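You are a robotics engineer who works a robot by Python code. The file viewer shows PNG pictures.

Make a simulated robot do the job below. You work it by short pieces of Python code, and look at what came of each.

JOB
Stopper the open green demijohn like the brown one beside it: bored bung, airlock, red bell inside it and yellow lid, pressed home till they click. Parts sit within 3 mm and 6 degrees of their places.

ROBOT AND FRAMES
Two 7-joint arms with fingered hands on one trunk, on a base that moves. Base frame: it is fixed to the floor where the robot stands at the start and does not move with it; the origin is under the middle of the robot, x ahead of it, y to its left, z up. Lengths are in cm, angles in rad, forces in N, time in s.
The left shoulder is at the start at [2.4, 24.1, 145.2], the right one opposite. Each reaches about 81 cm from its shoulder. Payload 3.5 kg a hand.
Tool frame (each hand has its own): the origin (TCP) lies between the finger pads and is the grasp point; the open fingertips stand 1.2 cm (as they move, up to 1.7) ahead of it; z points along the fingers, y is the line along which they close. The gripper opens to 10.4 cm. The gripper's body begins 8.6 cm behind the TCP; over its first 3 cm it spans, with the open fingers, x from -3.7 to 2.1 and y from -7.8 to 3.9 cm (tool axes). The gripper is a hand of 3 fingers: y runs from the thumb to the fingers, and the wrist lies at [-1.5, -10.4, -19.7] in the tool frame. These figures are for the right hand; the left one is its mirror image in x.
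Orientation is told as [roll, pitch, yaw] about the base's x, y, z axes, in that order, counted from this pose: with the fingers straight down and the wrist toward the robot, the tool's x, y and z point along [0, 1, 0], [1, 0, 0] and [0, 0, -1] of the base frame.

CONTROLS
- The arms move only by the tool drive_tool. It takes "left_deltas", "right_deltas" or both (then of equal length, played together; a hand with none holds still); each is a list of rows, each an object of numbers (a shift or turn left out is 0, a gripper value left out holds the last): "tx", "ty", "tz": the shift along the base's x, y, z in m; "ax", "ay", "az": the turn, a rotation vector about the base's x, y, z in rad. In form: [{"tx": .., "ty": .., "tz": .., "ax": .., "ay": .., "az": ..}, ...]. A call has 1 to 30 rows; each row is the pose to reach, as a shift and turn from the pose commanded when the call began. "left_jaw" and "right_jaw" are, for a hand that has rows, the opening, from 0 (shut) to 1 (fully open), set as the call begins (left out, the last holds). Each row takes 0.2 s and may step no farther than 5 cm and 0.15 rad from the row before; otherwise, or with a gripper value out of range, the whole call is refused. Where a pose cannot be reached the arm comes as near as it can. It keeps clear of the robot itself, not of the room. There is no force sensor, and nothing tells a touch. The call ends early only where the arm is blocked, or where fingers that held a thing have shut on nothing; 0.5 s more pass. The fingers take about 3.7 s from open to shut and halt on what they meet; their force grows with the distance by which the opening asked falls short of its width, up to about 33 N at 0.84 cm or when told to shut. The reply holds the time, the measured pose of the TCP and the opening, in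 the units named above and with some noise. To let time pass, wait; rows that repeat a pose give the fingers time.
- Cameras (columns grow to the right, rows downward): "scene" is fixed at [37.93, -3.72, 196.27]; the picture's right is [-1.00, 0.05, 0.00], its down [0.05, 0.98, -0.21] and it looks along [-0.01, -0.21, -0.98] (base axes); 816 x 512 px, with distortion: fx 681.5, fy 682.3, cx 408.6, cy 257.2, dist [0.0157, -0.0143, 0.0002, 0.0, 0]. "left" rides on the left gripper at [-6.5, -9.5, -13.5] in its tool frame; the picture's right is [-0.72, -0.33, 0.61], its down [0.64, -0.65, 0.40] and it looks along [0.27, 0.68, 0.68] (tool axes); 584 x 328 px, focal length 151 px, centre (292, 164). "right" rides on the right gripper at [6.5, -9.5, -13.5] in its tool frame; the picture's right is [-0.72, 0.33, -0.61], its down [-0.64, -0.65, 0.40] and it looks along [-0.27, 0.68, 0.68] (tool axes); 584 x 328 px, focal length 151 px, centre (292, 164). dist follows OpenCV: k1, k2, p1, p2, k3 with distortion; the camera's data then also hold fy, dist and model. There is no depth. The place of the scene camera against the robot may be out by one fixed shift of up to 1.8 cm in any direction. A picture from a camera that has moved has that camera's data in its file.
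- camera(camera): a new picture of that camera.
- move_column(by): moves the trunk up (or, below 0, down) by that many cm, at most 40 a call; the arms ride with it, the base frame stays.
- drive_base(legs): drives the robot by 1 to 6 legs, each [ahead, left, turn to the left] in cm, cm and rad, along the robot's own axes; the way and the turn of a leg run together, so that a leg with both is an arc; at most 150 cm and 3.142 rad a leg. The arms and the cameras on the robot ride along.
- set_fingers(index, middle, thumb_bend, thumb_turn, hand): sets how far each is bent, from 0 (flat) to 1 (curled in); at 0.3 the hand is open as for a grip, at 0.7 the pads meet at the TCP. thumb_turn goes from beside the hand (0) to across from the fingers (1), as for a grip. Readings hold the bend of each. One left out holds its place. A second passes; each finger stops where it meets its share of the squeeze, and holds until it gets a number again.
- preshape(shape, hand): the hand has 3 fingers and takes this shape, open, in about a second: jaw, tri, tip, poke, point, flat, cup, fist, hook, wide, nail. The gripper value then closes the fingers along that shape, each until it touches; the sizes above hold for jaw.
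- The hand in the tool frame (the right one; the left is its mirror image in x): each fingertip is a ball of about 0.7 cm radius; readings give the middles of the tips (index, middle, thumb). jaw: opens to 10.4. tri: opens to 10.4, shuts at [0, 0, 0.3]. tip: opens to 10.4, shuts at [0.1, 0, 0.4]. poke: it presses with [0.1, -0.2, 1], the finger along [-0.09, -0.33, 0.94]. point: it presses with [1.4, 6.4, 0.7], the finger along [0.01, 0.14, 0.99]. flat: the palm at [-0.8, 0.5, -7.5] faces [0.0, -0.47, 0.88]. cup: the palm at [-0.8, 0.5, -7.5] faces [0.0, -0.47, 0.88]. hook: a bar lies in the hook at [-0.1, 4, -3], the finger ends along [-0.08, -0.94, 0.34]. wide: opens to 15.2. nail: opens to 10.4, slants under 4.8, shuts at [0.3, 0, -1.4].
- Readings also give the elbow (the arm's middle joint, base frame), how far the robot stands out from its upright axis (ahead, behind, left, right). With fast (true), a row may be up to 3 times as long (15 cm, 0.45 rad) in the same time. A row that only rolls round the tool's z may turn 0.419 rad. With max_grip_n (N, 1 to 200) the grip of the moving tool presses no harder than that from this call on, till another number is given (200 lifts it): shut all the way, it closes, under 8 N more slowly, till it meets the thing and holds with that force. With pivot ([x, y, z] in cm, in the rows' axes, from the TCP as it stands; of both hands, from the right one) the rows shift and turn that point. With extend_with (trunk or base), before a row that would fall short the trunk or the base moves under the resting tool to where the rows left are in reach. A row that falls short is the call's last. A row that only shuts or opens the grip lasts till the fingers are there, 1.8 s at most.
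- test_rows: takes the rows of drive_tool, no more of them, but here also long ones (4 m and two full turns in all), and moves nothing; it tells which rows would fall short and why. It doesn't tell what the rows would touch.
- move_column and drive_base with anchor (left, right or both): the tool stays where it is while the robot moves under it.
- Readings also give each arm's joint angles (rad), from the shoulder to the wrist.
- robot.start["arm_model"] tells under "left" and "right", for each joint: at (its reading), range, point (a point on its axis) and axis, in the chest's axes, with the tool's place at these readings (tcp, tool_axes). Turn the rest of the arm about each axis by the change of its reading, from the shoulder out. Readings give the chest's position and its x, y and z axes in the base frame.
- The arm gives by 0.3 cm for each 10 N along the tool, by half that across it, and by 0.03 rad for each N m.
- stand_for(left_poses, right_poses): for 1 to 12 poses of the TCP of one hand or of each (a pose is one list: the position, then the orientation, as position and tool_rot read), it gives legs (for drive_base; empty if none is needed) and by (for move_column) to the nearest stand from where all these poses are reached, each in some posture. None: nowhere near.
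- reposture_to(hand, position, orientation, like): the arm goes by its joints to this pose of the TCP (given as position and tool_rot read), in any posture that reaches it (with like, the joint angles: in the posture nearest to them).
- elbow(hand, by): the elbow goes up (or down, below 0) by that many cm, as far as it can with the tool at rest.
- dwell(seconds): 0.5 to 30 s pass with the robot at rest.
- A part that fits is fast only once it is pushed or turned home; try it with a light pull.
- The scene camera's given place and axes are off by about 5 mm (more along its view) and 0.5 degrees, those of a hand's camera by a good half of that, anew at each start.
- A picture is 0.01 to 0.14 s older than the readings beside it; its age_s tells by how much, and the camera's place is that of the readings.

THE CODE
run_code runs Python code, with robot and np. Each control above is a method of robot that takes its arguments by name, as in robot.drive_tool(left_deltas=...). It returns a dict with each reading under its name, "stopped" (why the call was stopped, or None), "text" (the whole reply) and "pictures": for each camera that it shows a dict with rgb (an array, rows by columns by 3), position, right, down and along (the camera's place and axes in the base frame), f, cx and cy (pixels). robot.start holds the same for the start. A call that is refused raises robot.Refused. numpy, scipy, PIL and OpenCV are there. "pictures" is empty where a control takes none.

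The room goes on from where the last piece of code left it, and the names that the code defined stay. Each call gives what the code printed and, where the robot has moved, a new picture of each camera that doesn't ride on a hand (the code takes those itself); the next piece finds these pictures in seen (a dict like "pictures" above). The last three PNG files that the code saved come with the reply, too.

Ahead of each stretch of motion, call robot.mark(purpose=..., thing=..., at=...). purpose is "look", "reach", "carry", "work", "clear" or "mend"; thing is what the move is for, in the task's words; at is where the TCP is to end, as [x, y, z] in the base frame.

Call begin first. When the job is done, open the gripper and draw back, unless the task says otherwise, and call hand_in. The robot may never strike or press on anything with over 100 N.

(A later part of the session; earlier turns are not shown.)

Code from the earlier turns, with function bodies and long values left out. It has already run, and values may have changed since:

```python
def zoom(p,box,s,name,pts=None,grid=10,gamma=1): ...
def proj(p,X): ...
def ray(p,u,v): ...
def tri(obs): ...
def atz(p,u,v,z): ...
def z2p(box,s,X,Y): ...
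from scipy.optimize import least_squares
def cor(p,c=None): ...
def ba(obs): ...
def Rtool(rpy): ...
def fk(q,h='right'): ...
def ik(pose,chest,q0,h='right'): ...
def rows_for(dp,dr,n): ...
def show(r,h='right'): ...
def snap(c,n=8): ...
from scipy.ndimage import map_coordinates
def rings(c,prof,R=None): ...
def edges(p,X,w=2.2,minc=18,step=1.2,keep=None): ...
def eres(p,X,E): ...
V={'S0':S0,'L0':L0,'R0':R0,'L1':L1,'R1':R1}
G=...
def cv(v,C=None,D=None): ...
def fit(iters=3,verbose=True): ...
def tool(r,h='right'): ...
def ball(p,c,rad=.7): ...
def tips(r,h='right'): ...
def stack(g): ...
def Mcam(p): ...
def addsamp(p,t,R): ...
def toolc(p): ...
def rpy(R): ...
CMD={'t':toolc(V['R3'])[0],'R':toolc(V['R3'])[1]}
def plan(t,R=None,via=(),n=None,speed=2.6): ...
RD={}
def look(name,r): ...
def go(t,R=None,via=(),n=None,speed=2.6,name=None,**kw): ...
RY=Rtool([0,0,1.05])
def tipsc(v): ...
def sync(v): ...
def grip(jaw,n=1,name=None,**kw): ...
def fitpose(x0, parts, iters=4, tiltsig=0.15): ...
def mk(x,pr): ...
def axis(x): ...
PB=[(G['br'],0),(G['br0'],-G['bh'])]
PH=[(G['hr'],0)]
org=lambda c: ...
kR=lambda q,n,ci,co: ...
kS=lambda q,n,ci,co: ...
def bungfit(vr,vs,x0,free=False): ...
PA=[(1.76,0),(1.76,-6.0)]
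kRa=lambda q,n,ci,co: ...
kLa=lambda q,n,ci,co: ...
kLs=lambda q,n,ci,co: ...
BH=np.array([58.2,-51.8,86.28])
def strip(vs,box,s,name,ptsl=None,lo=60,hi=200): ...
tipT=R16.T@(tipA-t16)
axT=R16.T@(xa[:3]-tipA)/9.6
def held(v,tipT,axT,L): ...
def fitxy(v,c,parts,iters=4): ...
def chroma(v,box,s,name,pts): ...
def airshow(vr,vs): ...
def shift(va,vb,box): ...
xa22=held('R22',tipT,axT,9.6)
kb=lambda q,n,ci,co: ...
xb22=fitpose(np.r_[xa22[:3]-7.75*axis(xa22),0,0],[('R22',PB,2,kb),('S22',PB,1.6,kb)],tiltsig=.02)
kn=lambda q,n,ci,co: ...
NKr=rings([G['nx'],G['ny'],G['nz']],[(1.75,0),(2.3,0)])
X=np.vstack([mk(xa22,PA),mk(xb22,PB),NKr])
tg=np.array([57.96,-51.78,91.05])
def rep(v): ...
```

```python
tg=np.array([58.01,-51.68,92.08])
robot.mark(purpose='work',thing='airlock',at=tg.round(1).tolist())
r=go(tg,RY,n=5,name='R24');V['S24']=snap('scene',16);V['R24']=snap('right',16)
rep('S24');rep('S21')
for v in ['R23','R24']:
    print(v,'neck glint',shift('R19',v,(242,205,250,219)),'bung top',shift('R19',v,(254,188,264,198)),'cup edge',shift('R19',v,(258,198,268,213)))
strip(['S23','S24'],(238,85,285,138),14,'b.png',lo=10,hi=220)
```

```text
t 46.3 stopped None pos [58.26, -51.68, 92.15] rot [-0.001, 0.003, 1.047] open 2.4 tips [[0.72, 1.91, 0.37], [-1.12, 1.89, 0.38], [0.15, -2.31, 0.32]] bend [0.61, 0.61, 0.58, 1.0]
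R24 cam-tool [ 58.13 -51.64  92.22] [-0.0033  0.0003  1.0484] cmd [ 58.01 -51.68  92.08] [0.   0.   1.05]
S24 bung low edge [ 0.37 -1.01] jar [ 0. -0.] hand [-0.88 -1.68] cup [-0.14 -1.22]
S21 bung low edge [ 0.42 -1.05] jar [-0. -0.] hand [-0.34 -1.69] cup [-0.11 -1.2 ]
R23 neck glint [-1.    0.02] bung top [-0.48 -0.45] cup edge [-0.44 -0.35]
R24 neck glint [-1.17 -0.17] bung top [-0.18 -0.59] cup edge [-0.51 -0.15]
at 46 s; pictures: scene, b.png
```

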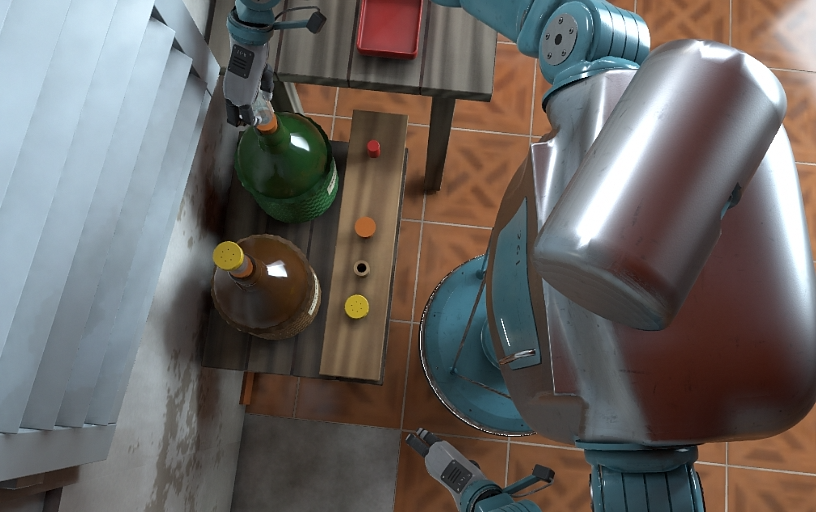

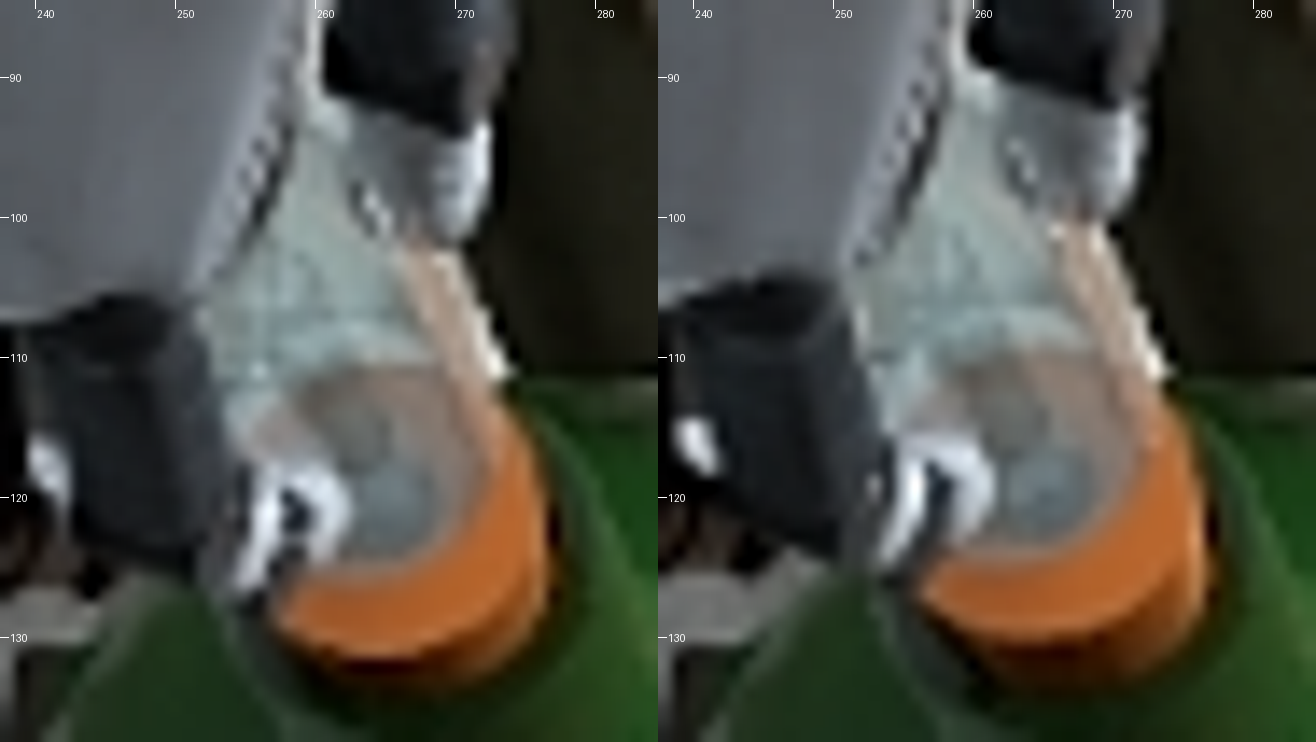

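```python
for v in ['S9','S10','S11','S12','S13','S17']:print(v,fitxy(v,BH,[(PH,1.6,None)]).round(3),shift('S13',v,(263,115,271,126)),shift('S13',v,(269,112,279,134)),'jar',shift('S0',v,(286,130,314,155)))
for v in ['S18','S19','S20','S21','S23','S24']:print(v,shift('S13',v,(260,127,270,132)),shift('S13',v,(273,117,279,128)))
for v in ['R8','R9','R10','R11','R12','R17','R18','R19','R20','R21','R22','R23','R24']:
    q=RD[v];print(v,q['right_position'],toolc(V[v])[0].round(2),q['chest position'],q['chest axes'][0][2],q['right_joint angles'],q['trunk travel left (down, up)'])
print(RD['R23']['text'])
```

```text
S9 [ 58.151 -51.849  86.28 ] [0.56 0.04] [0.76 3.29] jar [-0. -0.]
S10 [ 58.176 -51.856  86.28 ] [0.29 0.1 ] [0.51 3.15] jar [-0. -0.]
S11 [ 58.191 -51.868  86.28 ] [0.14 0.  ] [0.49 2.75] jar [-0. -0.]
S12 [ 58.195 -51.87   86.28 ] [0.07 0.01] [0.05 0.16] jar [-0. -0.]
S13 [ 58.204 -51.872  86.28 ] [ 0. -0.] [ 0. -0.] jar [ 0. -0.]
S17 [ 58.198 -51.868  86.28 ] [ 0.02 -0.  ] [0. 0.] jar [-0. -0.]
S18 [0.01 0.03] [-0.    0.01]
S19 [-0.1   0.04] [0.06 0.19]
S20 [-0.09  0.02] [0.04 0.13]
S21 [-0.13 -1.09] [ 0.08 -0.26]
S23 [0.09 0.18] [-0.09  0.44]
S24 [-0.44 -1.04] [-0.02  0.08]
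R8 [58.23, -51.64, 91.36] [ 58.26 -51.65  91.24] [12.32, -17.6, 125.27] -0.0931 [0.6, 0.86, -0.377, 1.48, 1.431, -1.311, -0.904] [-34.6, 40.8]
R9 [57.94, -51.48, 86.29] [ 57.99 -51.47  86.16] [12.27, -17.59, 125.28] -0.0927 [0.55, 0.803, -0.396, 1.382, 1.405, -1.229, -1.005] [-34.6, 40.8]
R10 [58.2, -51.38, 86.19] [ 58.07 -51.42  86.08] [12.17, -17.49, 125.3] -0.0916 [0.552, 0.798, -0.394, 1.365, 1.414, -1.225, -1.023] [-34.6, 40.8]
R11 [58.04, -51.5, 86.19] [ 58.12 -51.58  86.1 ] [12.49, -17.59, 125.23] -0.0938 [0.553, 0.803, -0.396, 1.379, 1.407, -1.234, -1.007] [-34.6, 40.8]
R12 [58.15, -51.54, 86.46] [ 58.18 -51.75  86.56] [12.5, -17.64, 125.27] -0.0932 [0.555, 0.806, -0.396, 1.386, 1.407, -1.237, -1.0] [-34.6, 40.8]
R17 [58.13, -51.62, 95.95] [ 58.16 -51.61  95.89] [12.38, -17.52, 125.18] -0.0936 [0.661, 0.895, -0.351, 1.546, 1.457, -1.398, -0.824] [-34.6, 40.8]
R18 [58.15, -51.89, 94.1] [ 58.07 -51.75  94.19] [12.37, -17.53, 125.18] -0.0935 [0.63, 0.883, -0.356, 1.525, 1.445, -1.365, -0.853] [-34.6, 40.8]
R19 [58.1, -51.67, 92.1] [ 57.92 -51.49  92.04] [12.35, -17.5, 125.19] -0.0933 [0.595, 0.867, -0.36, 1.503, 1.433, -1.326, -0.888] [-34.6, 40.8]
R20 [58.13, -51.47, 91.92] [ 58.14 -51.45  91.88] [12.26, -17.58, 125.32] -0.0926 [0.6, 0.86, -0.363, 1.492, 1.431, -1.323, -0.897] [-34.6, 40.8]
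R21 [58.22, -51.68, 92.39] [ 58.14 -51.7   92.29] [12.34, -17.63, 125.15] -0.0935 [0.604, 0.867, -0.361, 1.501, 1.433, -1.333, -0.885] [-34.6, 40.8]
R22 [58.22, -51.67, 94.66] [ 58.14 -51.68  94.67] [12.35, -17.63, 125.16] -0.0936 [0.641, 0.885, -0.353, 1.531, 1.447, -1.375, -0.846] [-34.6, 40.8]
R23 [58.19, -51.51, 91.86] [ 58.21 -51.59  91.81] [12.27, -17.38, 125.28] -0.0925 [0.599, 0.859, -0.361, 1.491, 1.431, -1.321, -0.901] [-34.6, 40.8]
R24 [58.26, -51.68, 92.15] [ 58.14 -51.64  92.22] [12.48, -17.58, 125.27] -0.0935 [0.606, 0.864, -0.361, 1.497, 1.429, -1.333, -0.888] [-34.6, 40.8]
t: 44.9
left_position: [30.87, 5.09, 81.0]
left_tool_rot: [-0.007, 0.002, -0.7]
left_opening: 10.39
left_shape: jaw
left_bend: [0.3, 0.3, 0.3, 0.97]
left_fingertips: [[-0.58, 5.79, 0.24], [1.05, 5.97, 0.4], [0.05, -5.91, 0.29]]
left_joint angles: [-0.188, 1.297, -0.85, 2.386, -0.035, -0.614, 0.806]
left_elbow: [13.7, 35.17, 114.58]
right_position: [58.19, -51.51, 91.86]
right_tool_rot: [-0.007, -0.002, 1.046]
right_opening: 2.46
right_shape: jaw
right_bend: [0.61, 0.61, 0.58, 1.0]
right_fingertips: [[0.81, 1.79, 0.37], [-1.04, 1.97, 0.28], [0.18, -2.33, 0.28]]
right_joint angles: [0.599, 0.859, -0.361, 1.491, 1.431, -1.321, -0.901]
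right_elbow: [26.45, -63.56, 108.22]
right joints allow a turn about the tool's z of: [2.269, -2.094]
trunk travel left (down, up): [-34.6, 40.8]
robot x, y, heading: [9.01, -17.54, -0.001]
stands out: [53.8, 24.0, 59.6, 53.3]
chest position: [12.27, -17.38, 125.28]
chest axes: [[0.9957, -0.0035, -0.0925], [0.0034, 1.0, -0.0008], [0.0925, 0.0004, 0.9957]]
at 46 s; pictures: none, as the robot has not moved
```

```python
tg=np.array([57.99,-51.62,96.3])
robot.mark(purpose='mend',thing='bored bung',at=tg.round(1).tolist())
r=go(tg,RY,n=5,name='R25');V['S25']=snap('scene',16);V['R25']=snap('right',16)
xa25=held('R25',tipT,axT,9.6)
xb25=fitpose(np.r_[xa25[:3]-7.75*axis(xa25),0,0],[('R25',PB,2,kb),('S25',PB,1.6,kb)],tiltsig=.02);print('bottom',xb25[:3]-3.6*axis(xb25),'cup top',xa25[:3])
X=np.vstack([mk(xa25,PA),mk(xb25,PB),NKr])
zoom(V['R25'],(228,170,313,232),12,'a.png',pts=proj(cv('R25'),X)[::6],gamma=.7);zoom(V['S25'],(236,80,288,142),16,'b.png',pts=proj(cv('S25'),X)[::6],gamma=.7)
```

```text
t 47.8 stopped None pos [58.13, -51.57, 96.32] rot [-0.001, 0.002, 1.047] open 2.41 tips [[0.47, 1.93, 0.42], [-1.12, 1.89, 0.38], [0.03, -2.31, 0.34]] bend [0.61, 0.61, 0.58, 1.0]
R25 cam-tool [ 58.26 -51.71  96.3 ] [-0.0015  0.0003  1.0478] cmd [ 57.99 -51.62  96.3 ] [0.   0.   1.05]
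pose [ 58.39 -51.94  90.46] tilt deg [ 0.2 -0.1] sd [0.024 0.017 0.062 0.006 0.008] [(21, 0.08), (9, 0.32)]
bottom [ 58.3919988  -51.93081577  86.86445583] cup top [ 58.30608245 -51.86806693  98.44859734]
at 48 s; pictures: scene, a.png, b.png
```

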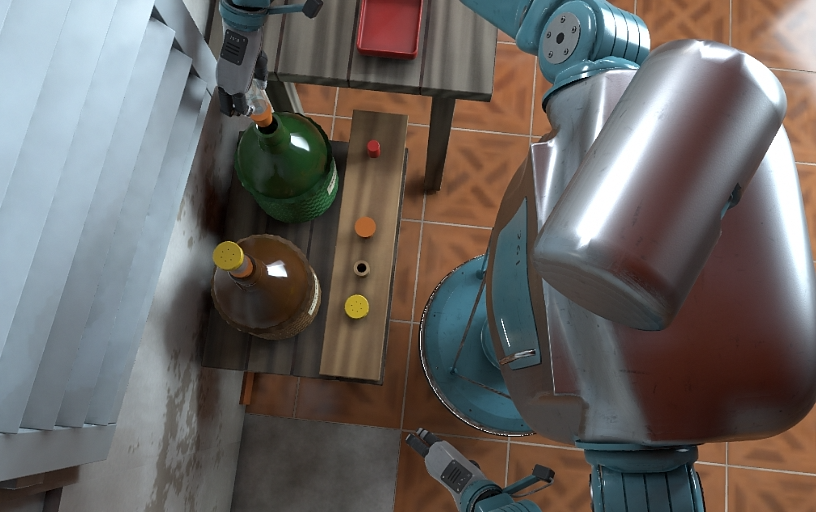

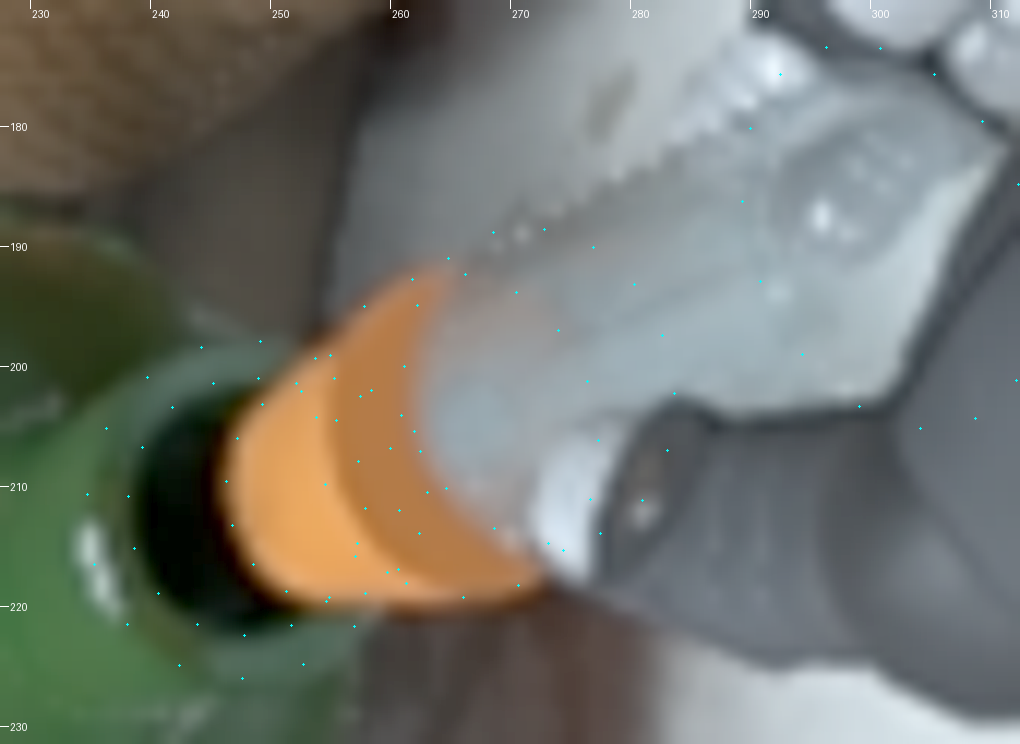

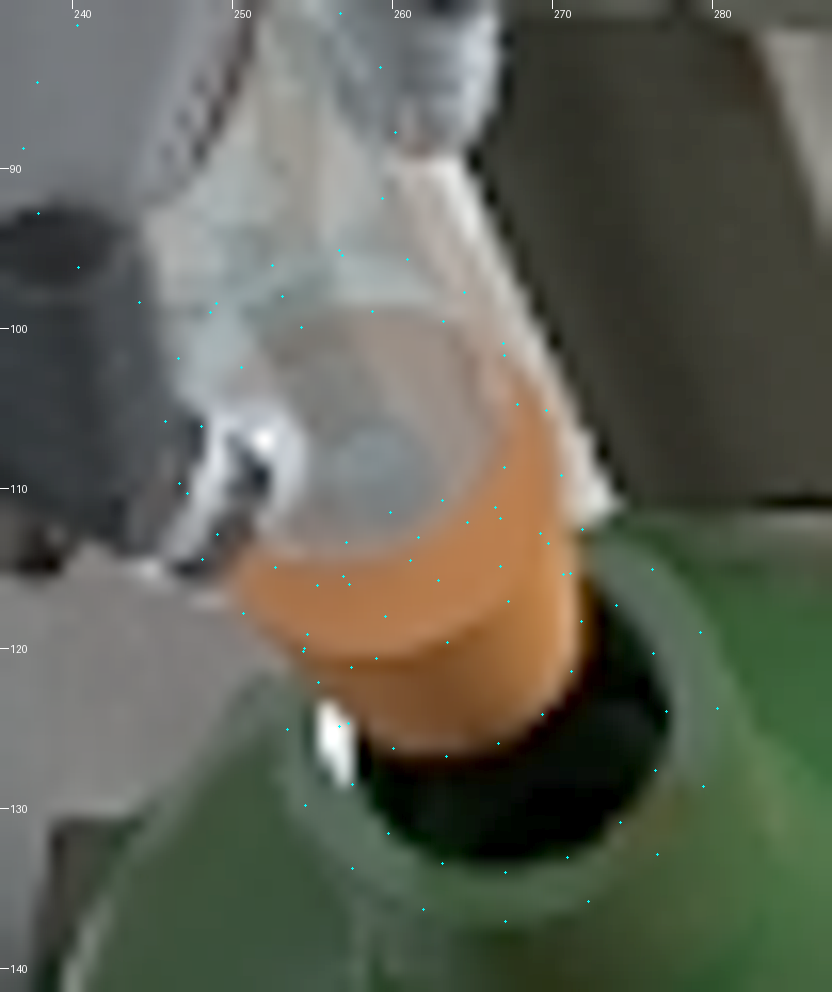

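```python
tg=np.array([57.88,-51.9,90.65])
robot.mark(purpose='mend',thing='bored bung',at=[58.0,-51.6,91.9])
r=go(tg,RY,via=[np.array([57.96,-51.6,92.6]),np.array([57.96,-51.6,91.95])],n=12,name='R26');V['S26']=snap('scene',16);V['R26']=snap('right',16)
def rep(v):
    print(v,'bung',shift('S13',v,(260,127,270,132)),shift('S13',v,(273,117,279,128)),'jar',shift('S13',v,(286,130,314,155)),'hand',shift('S20',v,(236,112,252,126)),'cup',shift('S20',v,(263,116,275,127)))
    v='R'+v[1:];print(v,'neck glint',shift('R19',v,(242,205,250,219)),'bung top',shift('R19',v,(254,188,264,198)),'cup edge',shift('R19',v,(258,198,268,213)))
rep('S26')
strip(['S23','S26'],(238,85,285,138),14,'b.png',lo=10,hi=220);strip(['R23','R26'],(240,165,315,228),10,'a.png',lo=20,hi=220)
```

```text
t 50.7 stopped None pos [58.1, -51.52, 91.84] rot [-0.007, -0.006, 1.05] open 2.62 tips [[0.51, 2.01, 0.45], [-1.06, 2.01, 0.28], [0.0, -2.29, 0.16]] bend [0.6, 0.61, 0.58, 1.0]
R26 cam-tool [ 57.97 -51.62  91.8 ] [-0.0067 -0.0085  1.0494] cmd [ 57.88 -51.9   90.65] [0.   0.   1.05]
S26 bung [-0.14 -0.02] [0.05 0.07] jar [-0. -0.] hand [ 0.04 -0.05] cup [-0.02 -0.04]
R26 neck glint [-0.04  0.22] bung top [-0.01  0.12] cup edge [ 0.52 -0.19]
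at 51 s; pictures: scene, b.png, a.png
```

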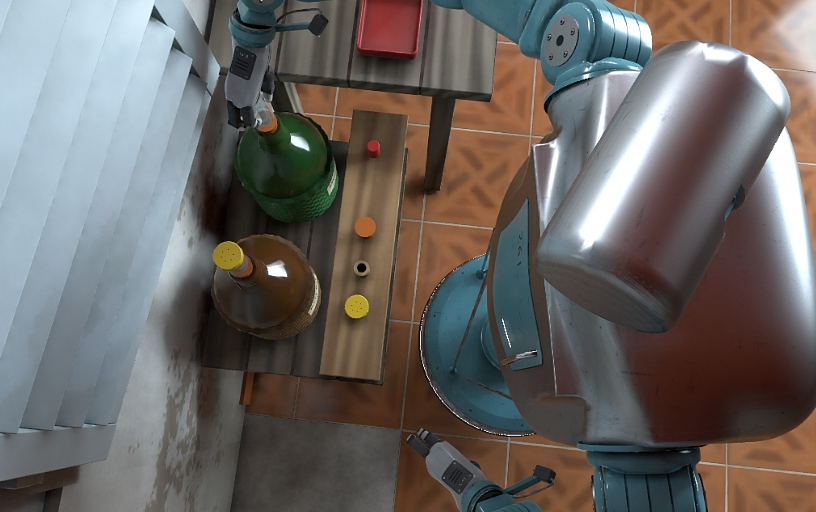

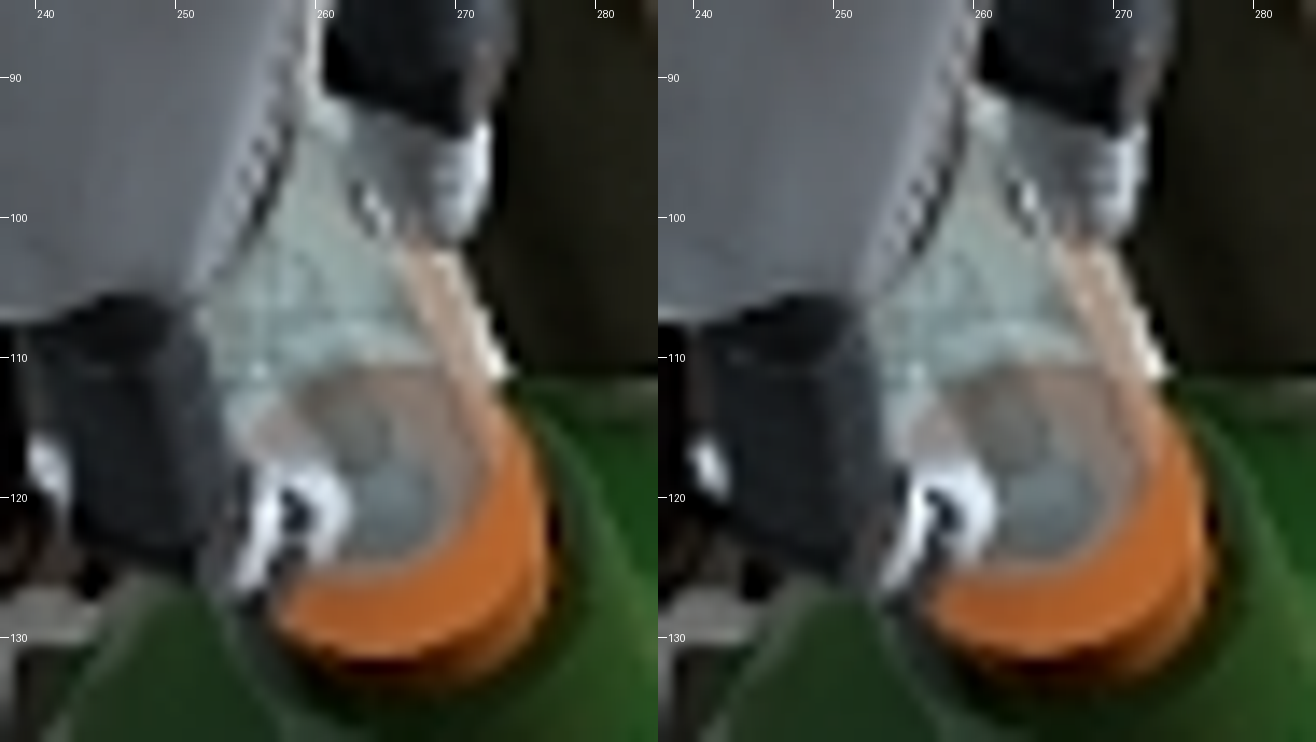

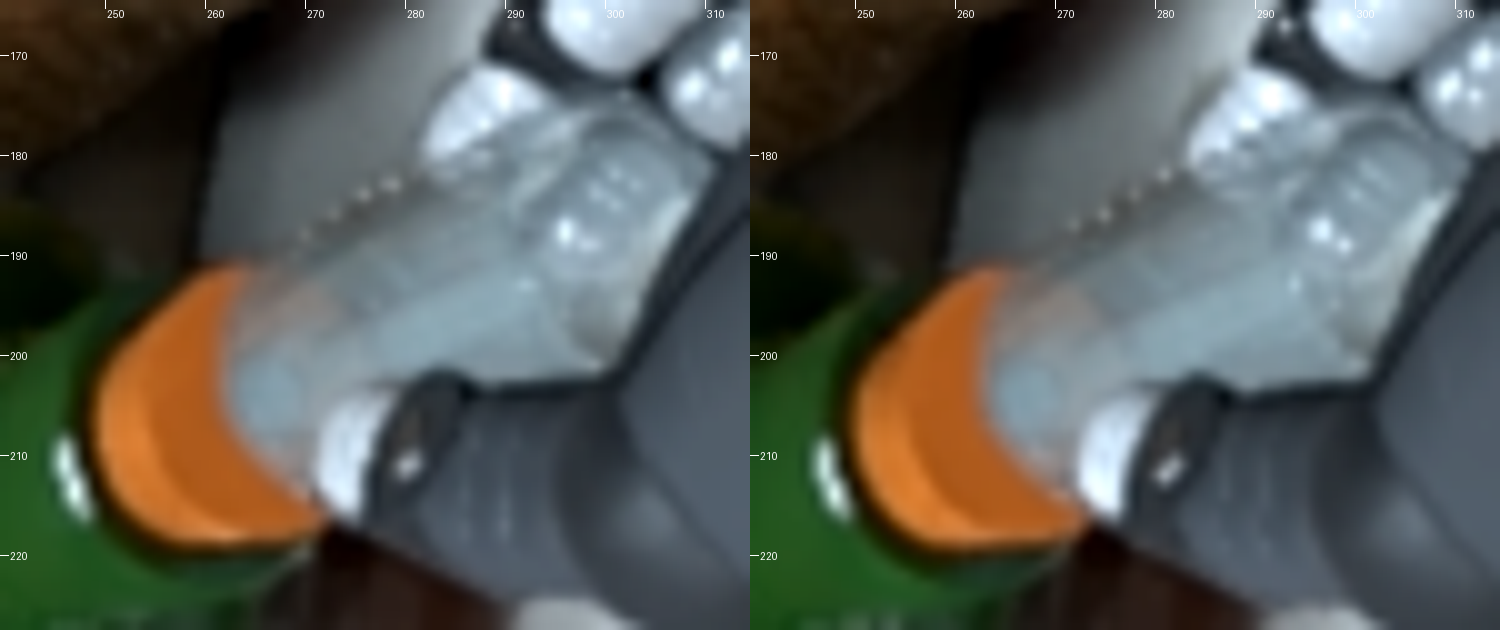

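```python
tg=np.array([57.97,-51.6,92.08])
robot.mark(purpose='work',thing='airlock',at=tg.round(1).tolist())
r=go(tg,RY,n=6,name='R27');V['S27']=snap('scene',16);V['R27']=snap('right',16)
rep('S27')
strip(['S26','S27'],(238,85,285,138),14,'b.png',lo=10,hi=220)
```

```text
t 52.1 stopped None pos [58.1, -51.56, 92.04] rot [-0.003, 0.004, 1.048] open 2.59 tips [[0.51, 2.01, 0.45], [-1.06, 1.94, 0.42], [0.09, -2.16, 0.37]] bend [0.6, 0.6, 0.57, 1.0]
R27 cam-tool [ 58.12 -51.66  92.15] [-0.0026  0.0015  1.0484] cmd [ 57.97 -51.6   92.08] [0.   0.   1.05]
S27 bung [-0.22 -0.68] [ 0.04 -0.19] jar [-0. -0.] hand [-0.96 -1.27] cup [-0.16 -0.78]
R27 neck glint [-0.81 -0.7 ] bung top [ 0.23 -0.43] cup edge [ 0.16 -0.06]
at 52 s; pictures: scene, b.png
```

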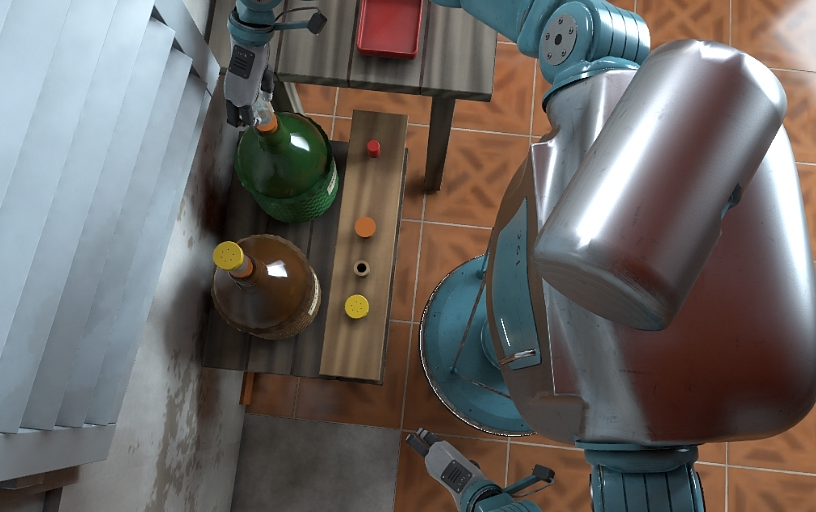

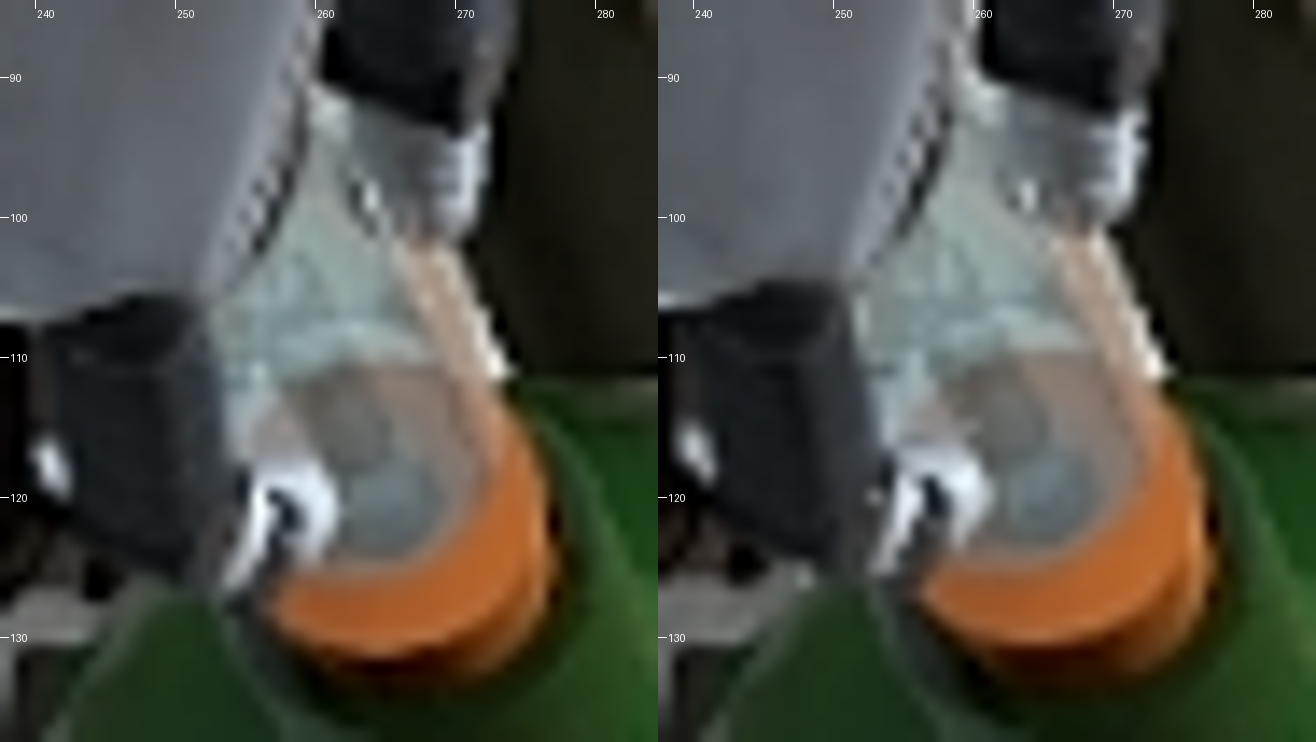

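```python
robot.mark(purpose='mend',thing='bored bung',at=[58.0,-51.6,95.0])
r=grip(0,name='R28',max_grip_n=2);V['S28']=snap('scene',12);rep('S28')
r=go(CMD['t']+[0,0,1.0],RY,n=4,name='R29');V['S29']=snap('scene',12);rep('S29')
strip(['S27','S28','S29','S29'],(238,85,285,138),12,'b.png',lo=10,hi=220);strip(['R27','R28','R29','R29'],(240,165,315,228),10,'a.png',lo=20,hi=220)
```

```text
t 52.8 stopped None pos [58.1, -51.54, 92.06] rot [-0.003, 0.004, 1.048] open 2.72 tips [[0.58, 2.0, 0.43], [-1.06, 1.94, 0.42], [0.02, -2.34, 0.28]] bend [0.6, 0.6, 0.58, 1.0]
R28 cam-tool [ 58.11 -51.64  92.18] [-0.0027  0.0013  1.048 ] cmd [ 57.97 -51.6   92.08] [0.   0.   1.05]
S28 bung [-0.25 -0.69] [ 0.17 -0.35] jar [-0. -0.] hand [-0.45 -0.83] cup [ 0.05 -0.84]
R28 neck glint [-0.68 -0.25] bung top [-0.08 -0.02] cup edge [-0.23  0.25]
t 54.0 stopped None pos [58.2, -51.46, 93.2] rot [-0.003, 0.005, 1.048] open 2.85 tips [[0.55, 2.16, 0.36], [-1.17, 2.15, 0.31], [-0.03, -2.45, 0.35]] bend [0.59, 0.59, 0.58, 1.0]
R29 cam-tool [ 58.13 -51.52  93.1 ] [-0.0024  0.001   1.0486] cmd [ 57.97 -51.6   93.08] [0.   0.   1.05]
S29 bung [-1.45 -2.58] [-0.23  0.75] jar [-0. -0.] hand [-2.63 -3.17] cup [-1.09 -3.05]
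R29 neck glint [ 0.41 -4.67] bung top [-0.48 -0.15] cup edge [-0.56  0.3 ]
at 54 s; pictures: scene, b.png, a.png
```

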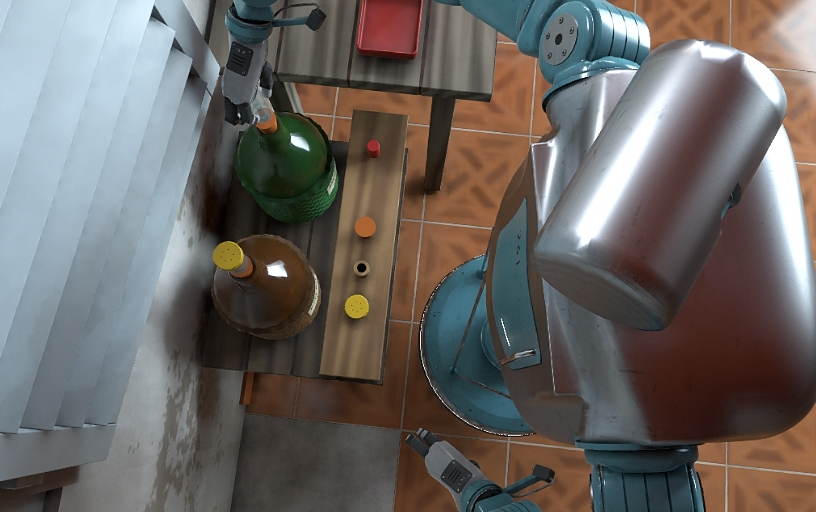

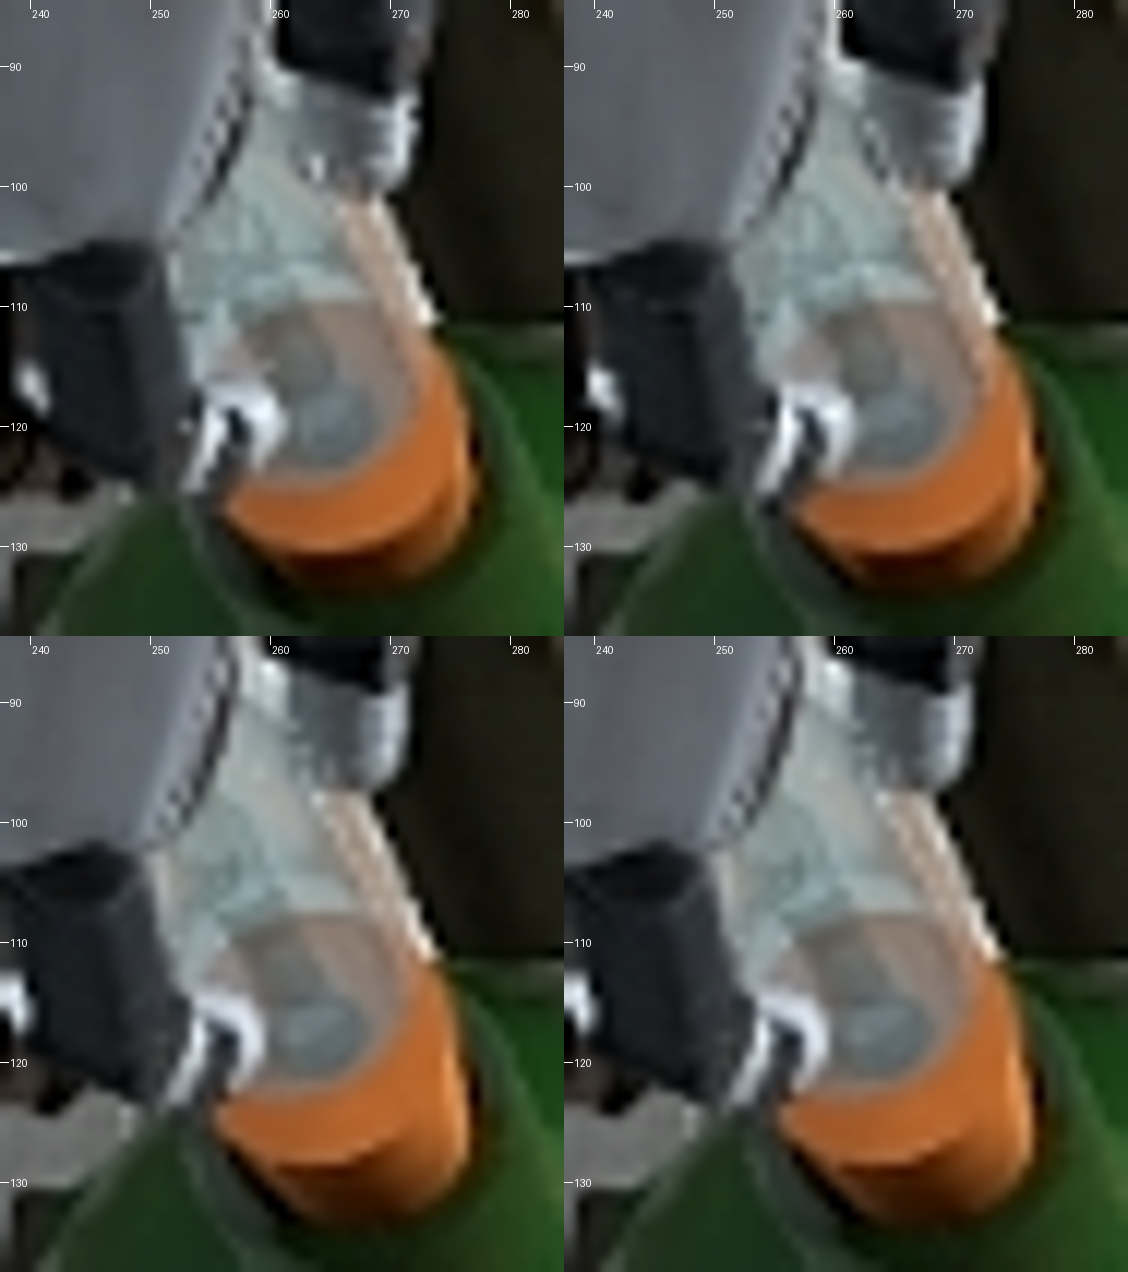

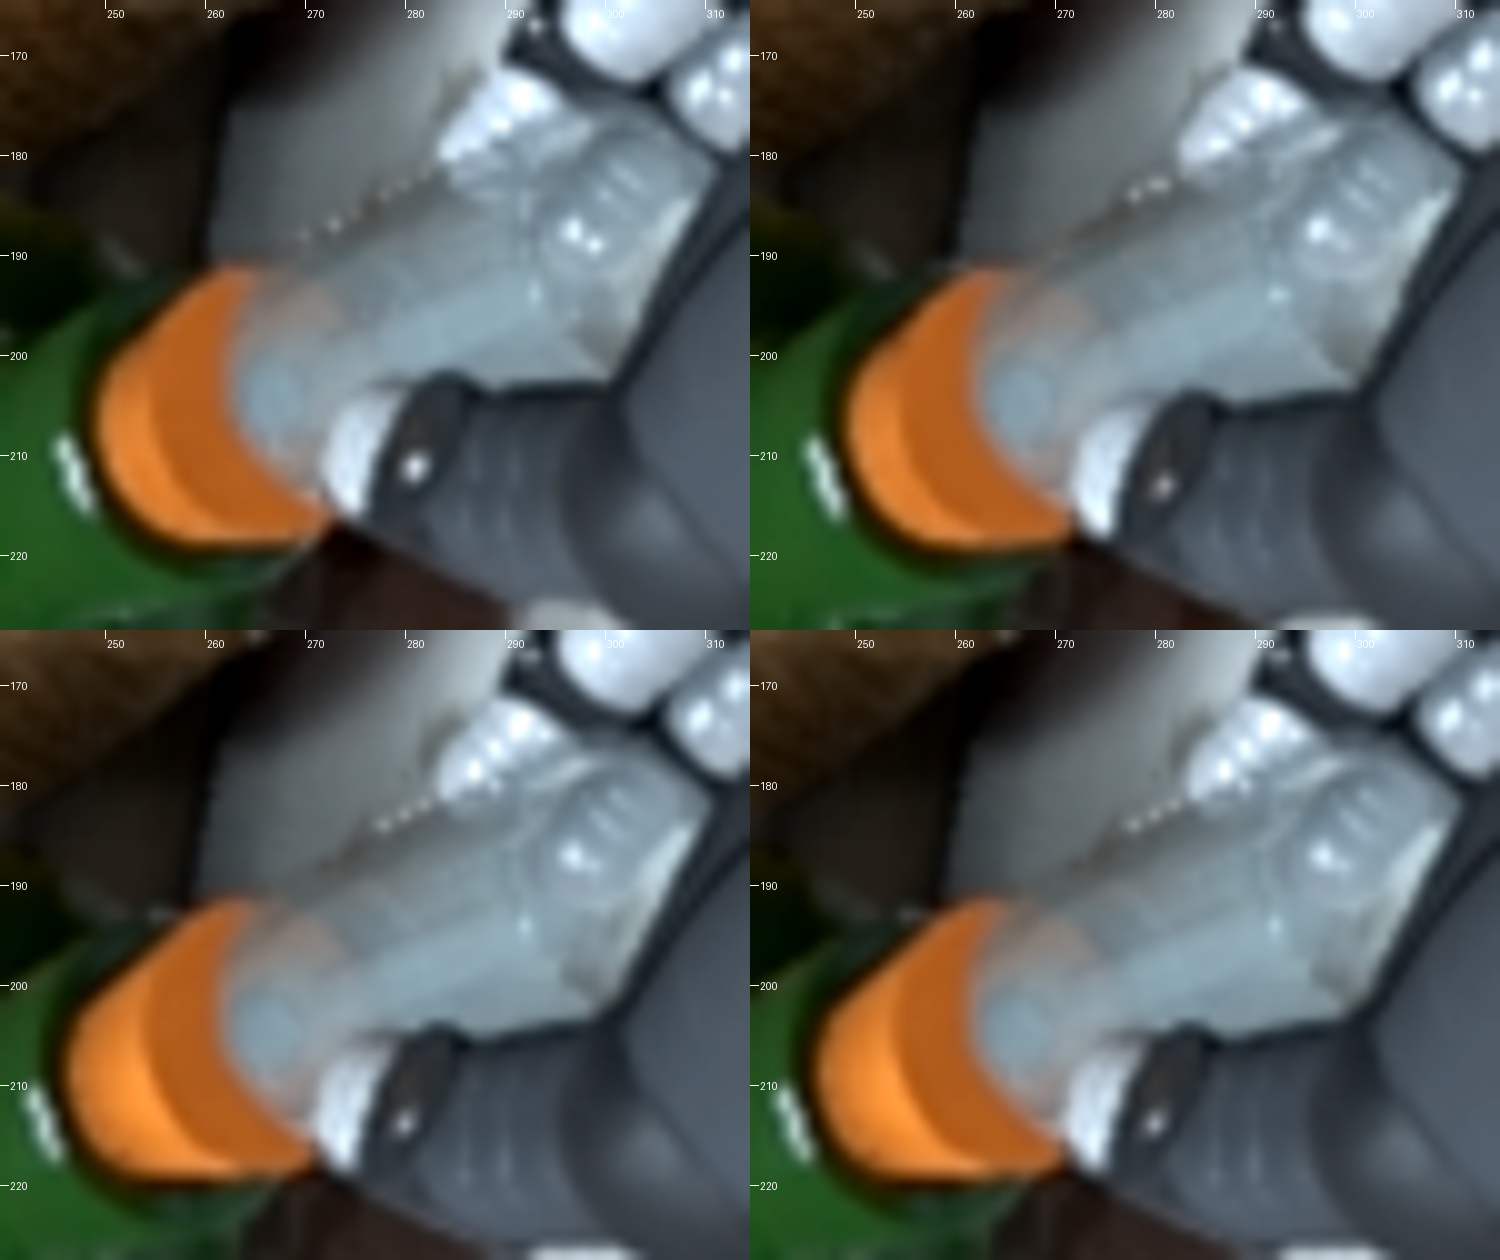

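```python
r=go(np.array([57.97,-51.6,95.0]),RY,n=4,max_grip_n=15)
robot.mark(purpose='mend',thing='bored bung',at=[58.1,-51.6,91.9])
r=go(np.array([57.97,-51.62,91.8]),RY,n=7,name='R30');V['S30']=snap('scene',16);rep('S30')
r=go(np.array([57.93,-51.78,91.15]),RY,n=4,name='R31');V['S31']=snap('scene',16);rep('S31')
r=go(np.array([57.96,-51.64,91.68]),RY,n=3,name='R32');V['S32']=snap('scene',16);rep('S32')
strip(['S26','S30','S31','S32'],(238,85,285,138),12,'b.png',lo=10,hi=220)
```

```text
t 55.2 stopped None pos [58.1, -51.61, 94.93] rot [-0.003, 0.004, 1.048] open 2.73 tips [[0.61, 1.97, 0.44], [-1.12, 1.96, 0.4], [0.09, -2.34, 0.31]] bend [0.6, 0.6, 0.58, 1.0]
t 57.0 stopped None pos [58.05, -51.69, 91.99] rot [-0.005, 0.002, 1.048] open 2.73 tips [[0.61, 1.97, 0.44], [-1.12, 1.96, 0.4], [0.09, -2.34, 0.31]] bend [0.6, 0.6, 0.58, 1.0]
R30 cam-tool [ 58.12 -51.71  91.92] [-0.0052 -0.0002  1.0487] cmd [ 57.97 -51.62  91.8 ] [0.   0.   1.05]
S30 bung [ 0.45 -0.5 ] [ 0.17 -0.28] jar [-0. -0.] hand [-0.53 -0.63] cup [-0.01 -0.4 ]
R30 neck glint [-0.76 -0.34] bung top [ 0.   -0.55] cup edge [-0.17 -0.23]
t 57.8 stopped None pos [58.14, -51.62, 91.83] rot [-0.006, -0.004, 1.047] open 2.76 tips [[0.61, 1.97, 0.44], [-1.12, 1.96, 0.4], [0.07, -2.18, 0.26]] bend [0.6, 0.6, 0.58, 1.0]
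R31 cam-tool [ 58.08 -51.55  91.76] [-0.0046 -0.0043  1.0504] cmd [ 57.93 -51.78  91.15] [0.   0.   1.05]
S31 bung [-0.07 -0.03] [0.04 0.12] jar [-0. -0.] hand [-0.3  -0.13] cup [-0.06 -0.02]
R31 neck glint [-0.3   0.16] bung top [ 0.08 -0.5 ] cup edge [ 0.11 -0.27]
t 58.6 stopped None pos [58.08, -51.45, 91.96] rot [-0.005, 0.0, 1.047] open 2.76 tips [[0.61, 1.97, 0.44], [-1.12, 1.96, 0.4], [0.1, -2.29, 0.27]] bend [0.6, 0.6, 0.58, 1.0]
R32 cam-tool [ 58.03 -51.5   91.88] [-0.004  -0.0027  1.0485] cmd [ 57.96 -51.64  91.68] [0.   0.   1.05]
S32 bung [-0.05 -0.01] [0.05 0.11] jar [-0. -0.] hand [-0.3  -0.11] cup [-0.06 -0.  ]
R32 neck glint [-0.24  0.33] bung top [-0.06 -0.23] cup edge [ 0.03 -0.18]
at 59 s; pictures: scene, b.png
```

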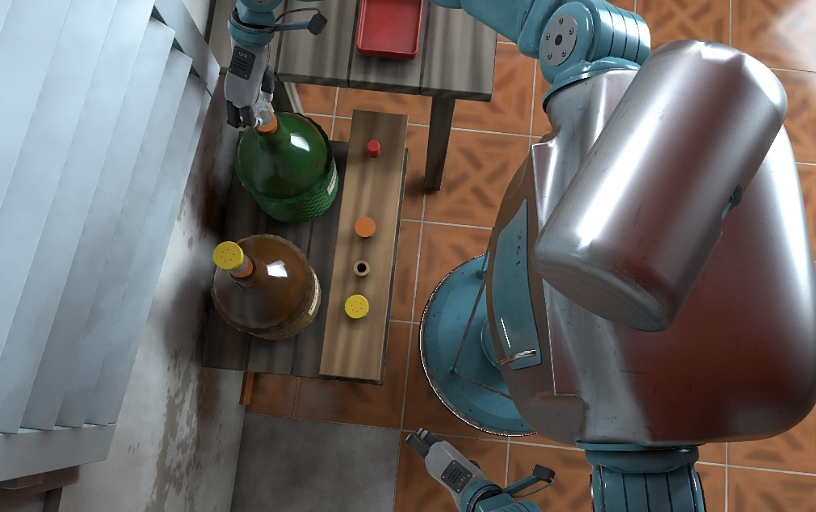

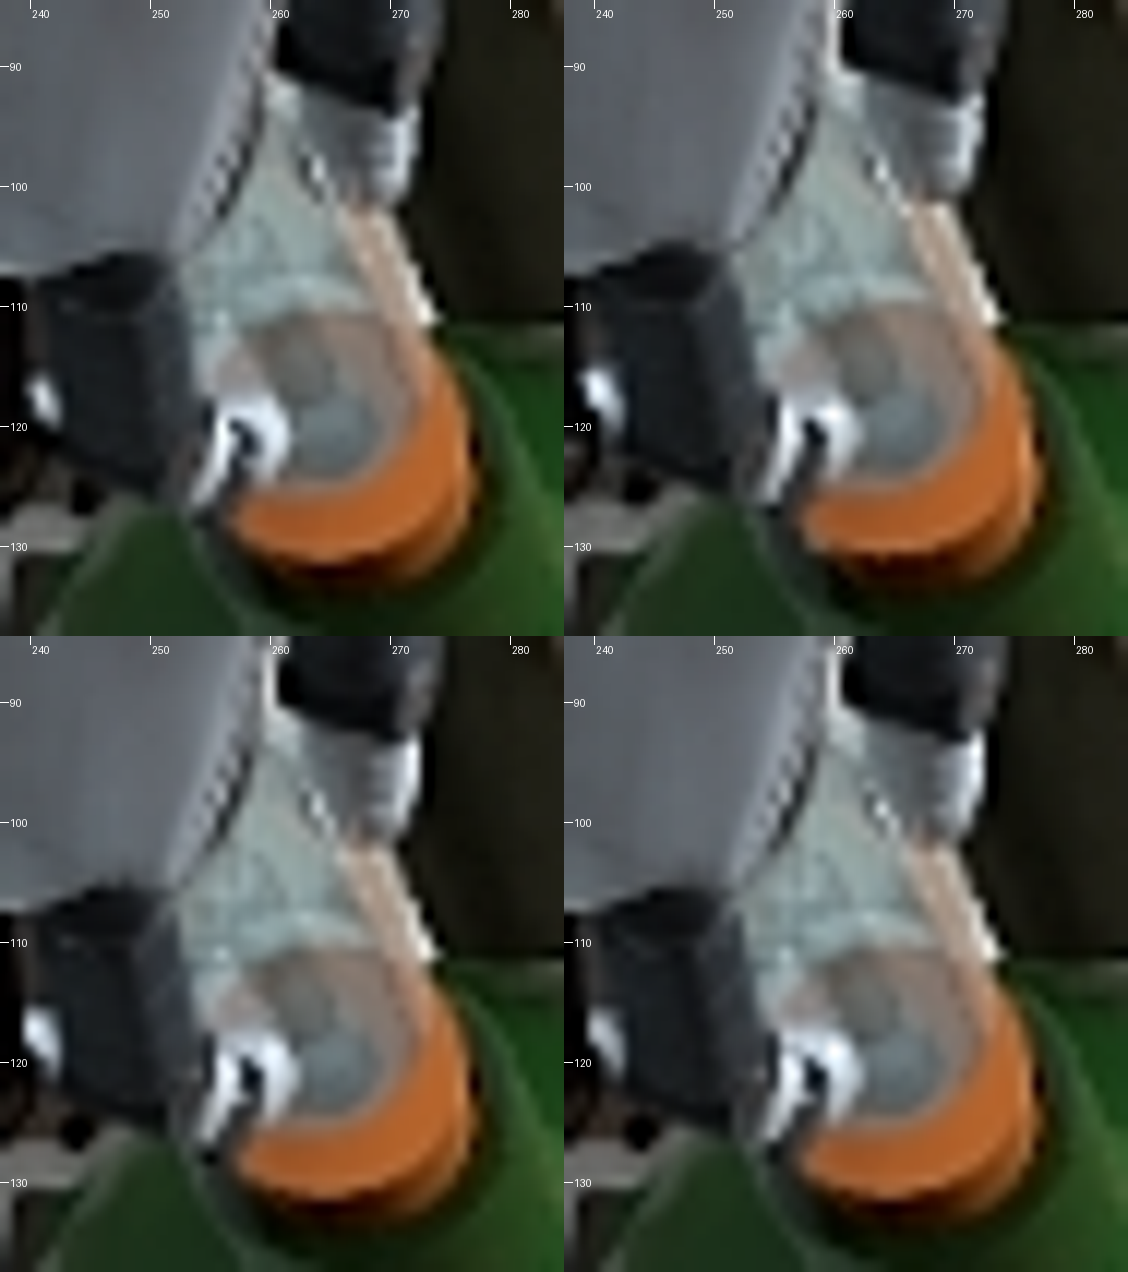

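```python
robot.mark(purpose='work',thing='airlock',at=[58.0,-51.6,92.1])
r=go(np.array([57.96,-51.6,91.74]),RY,n=6,name='R33',max_grip_n=2);V['S33']=snap('scene',16);rep('S33')
r=go(np.array([57.96,-51.56,92.05]),RY,n=5,name='R34');V['S34']=snap('scene',16);rep('S34')
strip(['S33','S34'],(238,85,285,138),12,'b.png',lo=10,hi=220)
```

```text
t 60.3 stopped None pos [57.96, -51.57, 91.93] rot [-0.005, 0.0, 1.047] open 2.76 tips [[0.59, 2.06, 0.45], [-1.1, 2.07, 0.39], [0.09, -2.41, 0.33]] bend [0.59, 0.59, 0.59, 1.0]
R33 cam-tool [ 57.97 -51.58  91.93] [-0.0023  0.      1.0478] cmd [ 57.96 -51.6   91.74] [0.   0.   1.05]
S33 bung [-0.25  0.02] [0.05 0.11] jar [-0. -0.] hand [-0.23  0.15] cup [ 0.07 -0.06]
R33 neck glint [-0.04  0.34] bung top [0.15 0.02] cup edge [0.19 0.05]
t 61.7 stopped None pos [58.0, -51.54, 91.98] rot [-0.003, 0.002, 1.047] open 2.88 tips [[0.59, 2.06, 0.45], [-1.1, 2.07, 0.39], [0.09, -2.41, 0.33]] bend [0.59, 0.59, 0.57, 1.0]
R34 cam-tool [ 58.07 -51.48  92.02] [-0.0023 -0.0006  1.0494] cmd [ 57.96 -51.56  92.05] [0.   0.   1.05]
S34 bung [-0.08 -0.02] [0.06 0.1 ] jar [-0.   -0.01] hand [-0.52  0.15] cup [ 0.01 -0.03]
R34 neck glint [-0.4   0.61] bung top [-0.02  0.2 ] cup edge [-0.26  0.37]
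at 62 s; pictures: scene, b.png
```

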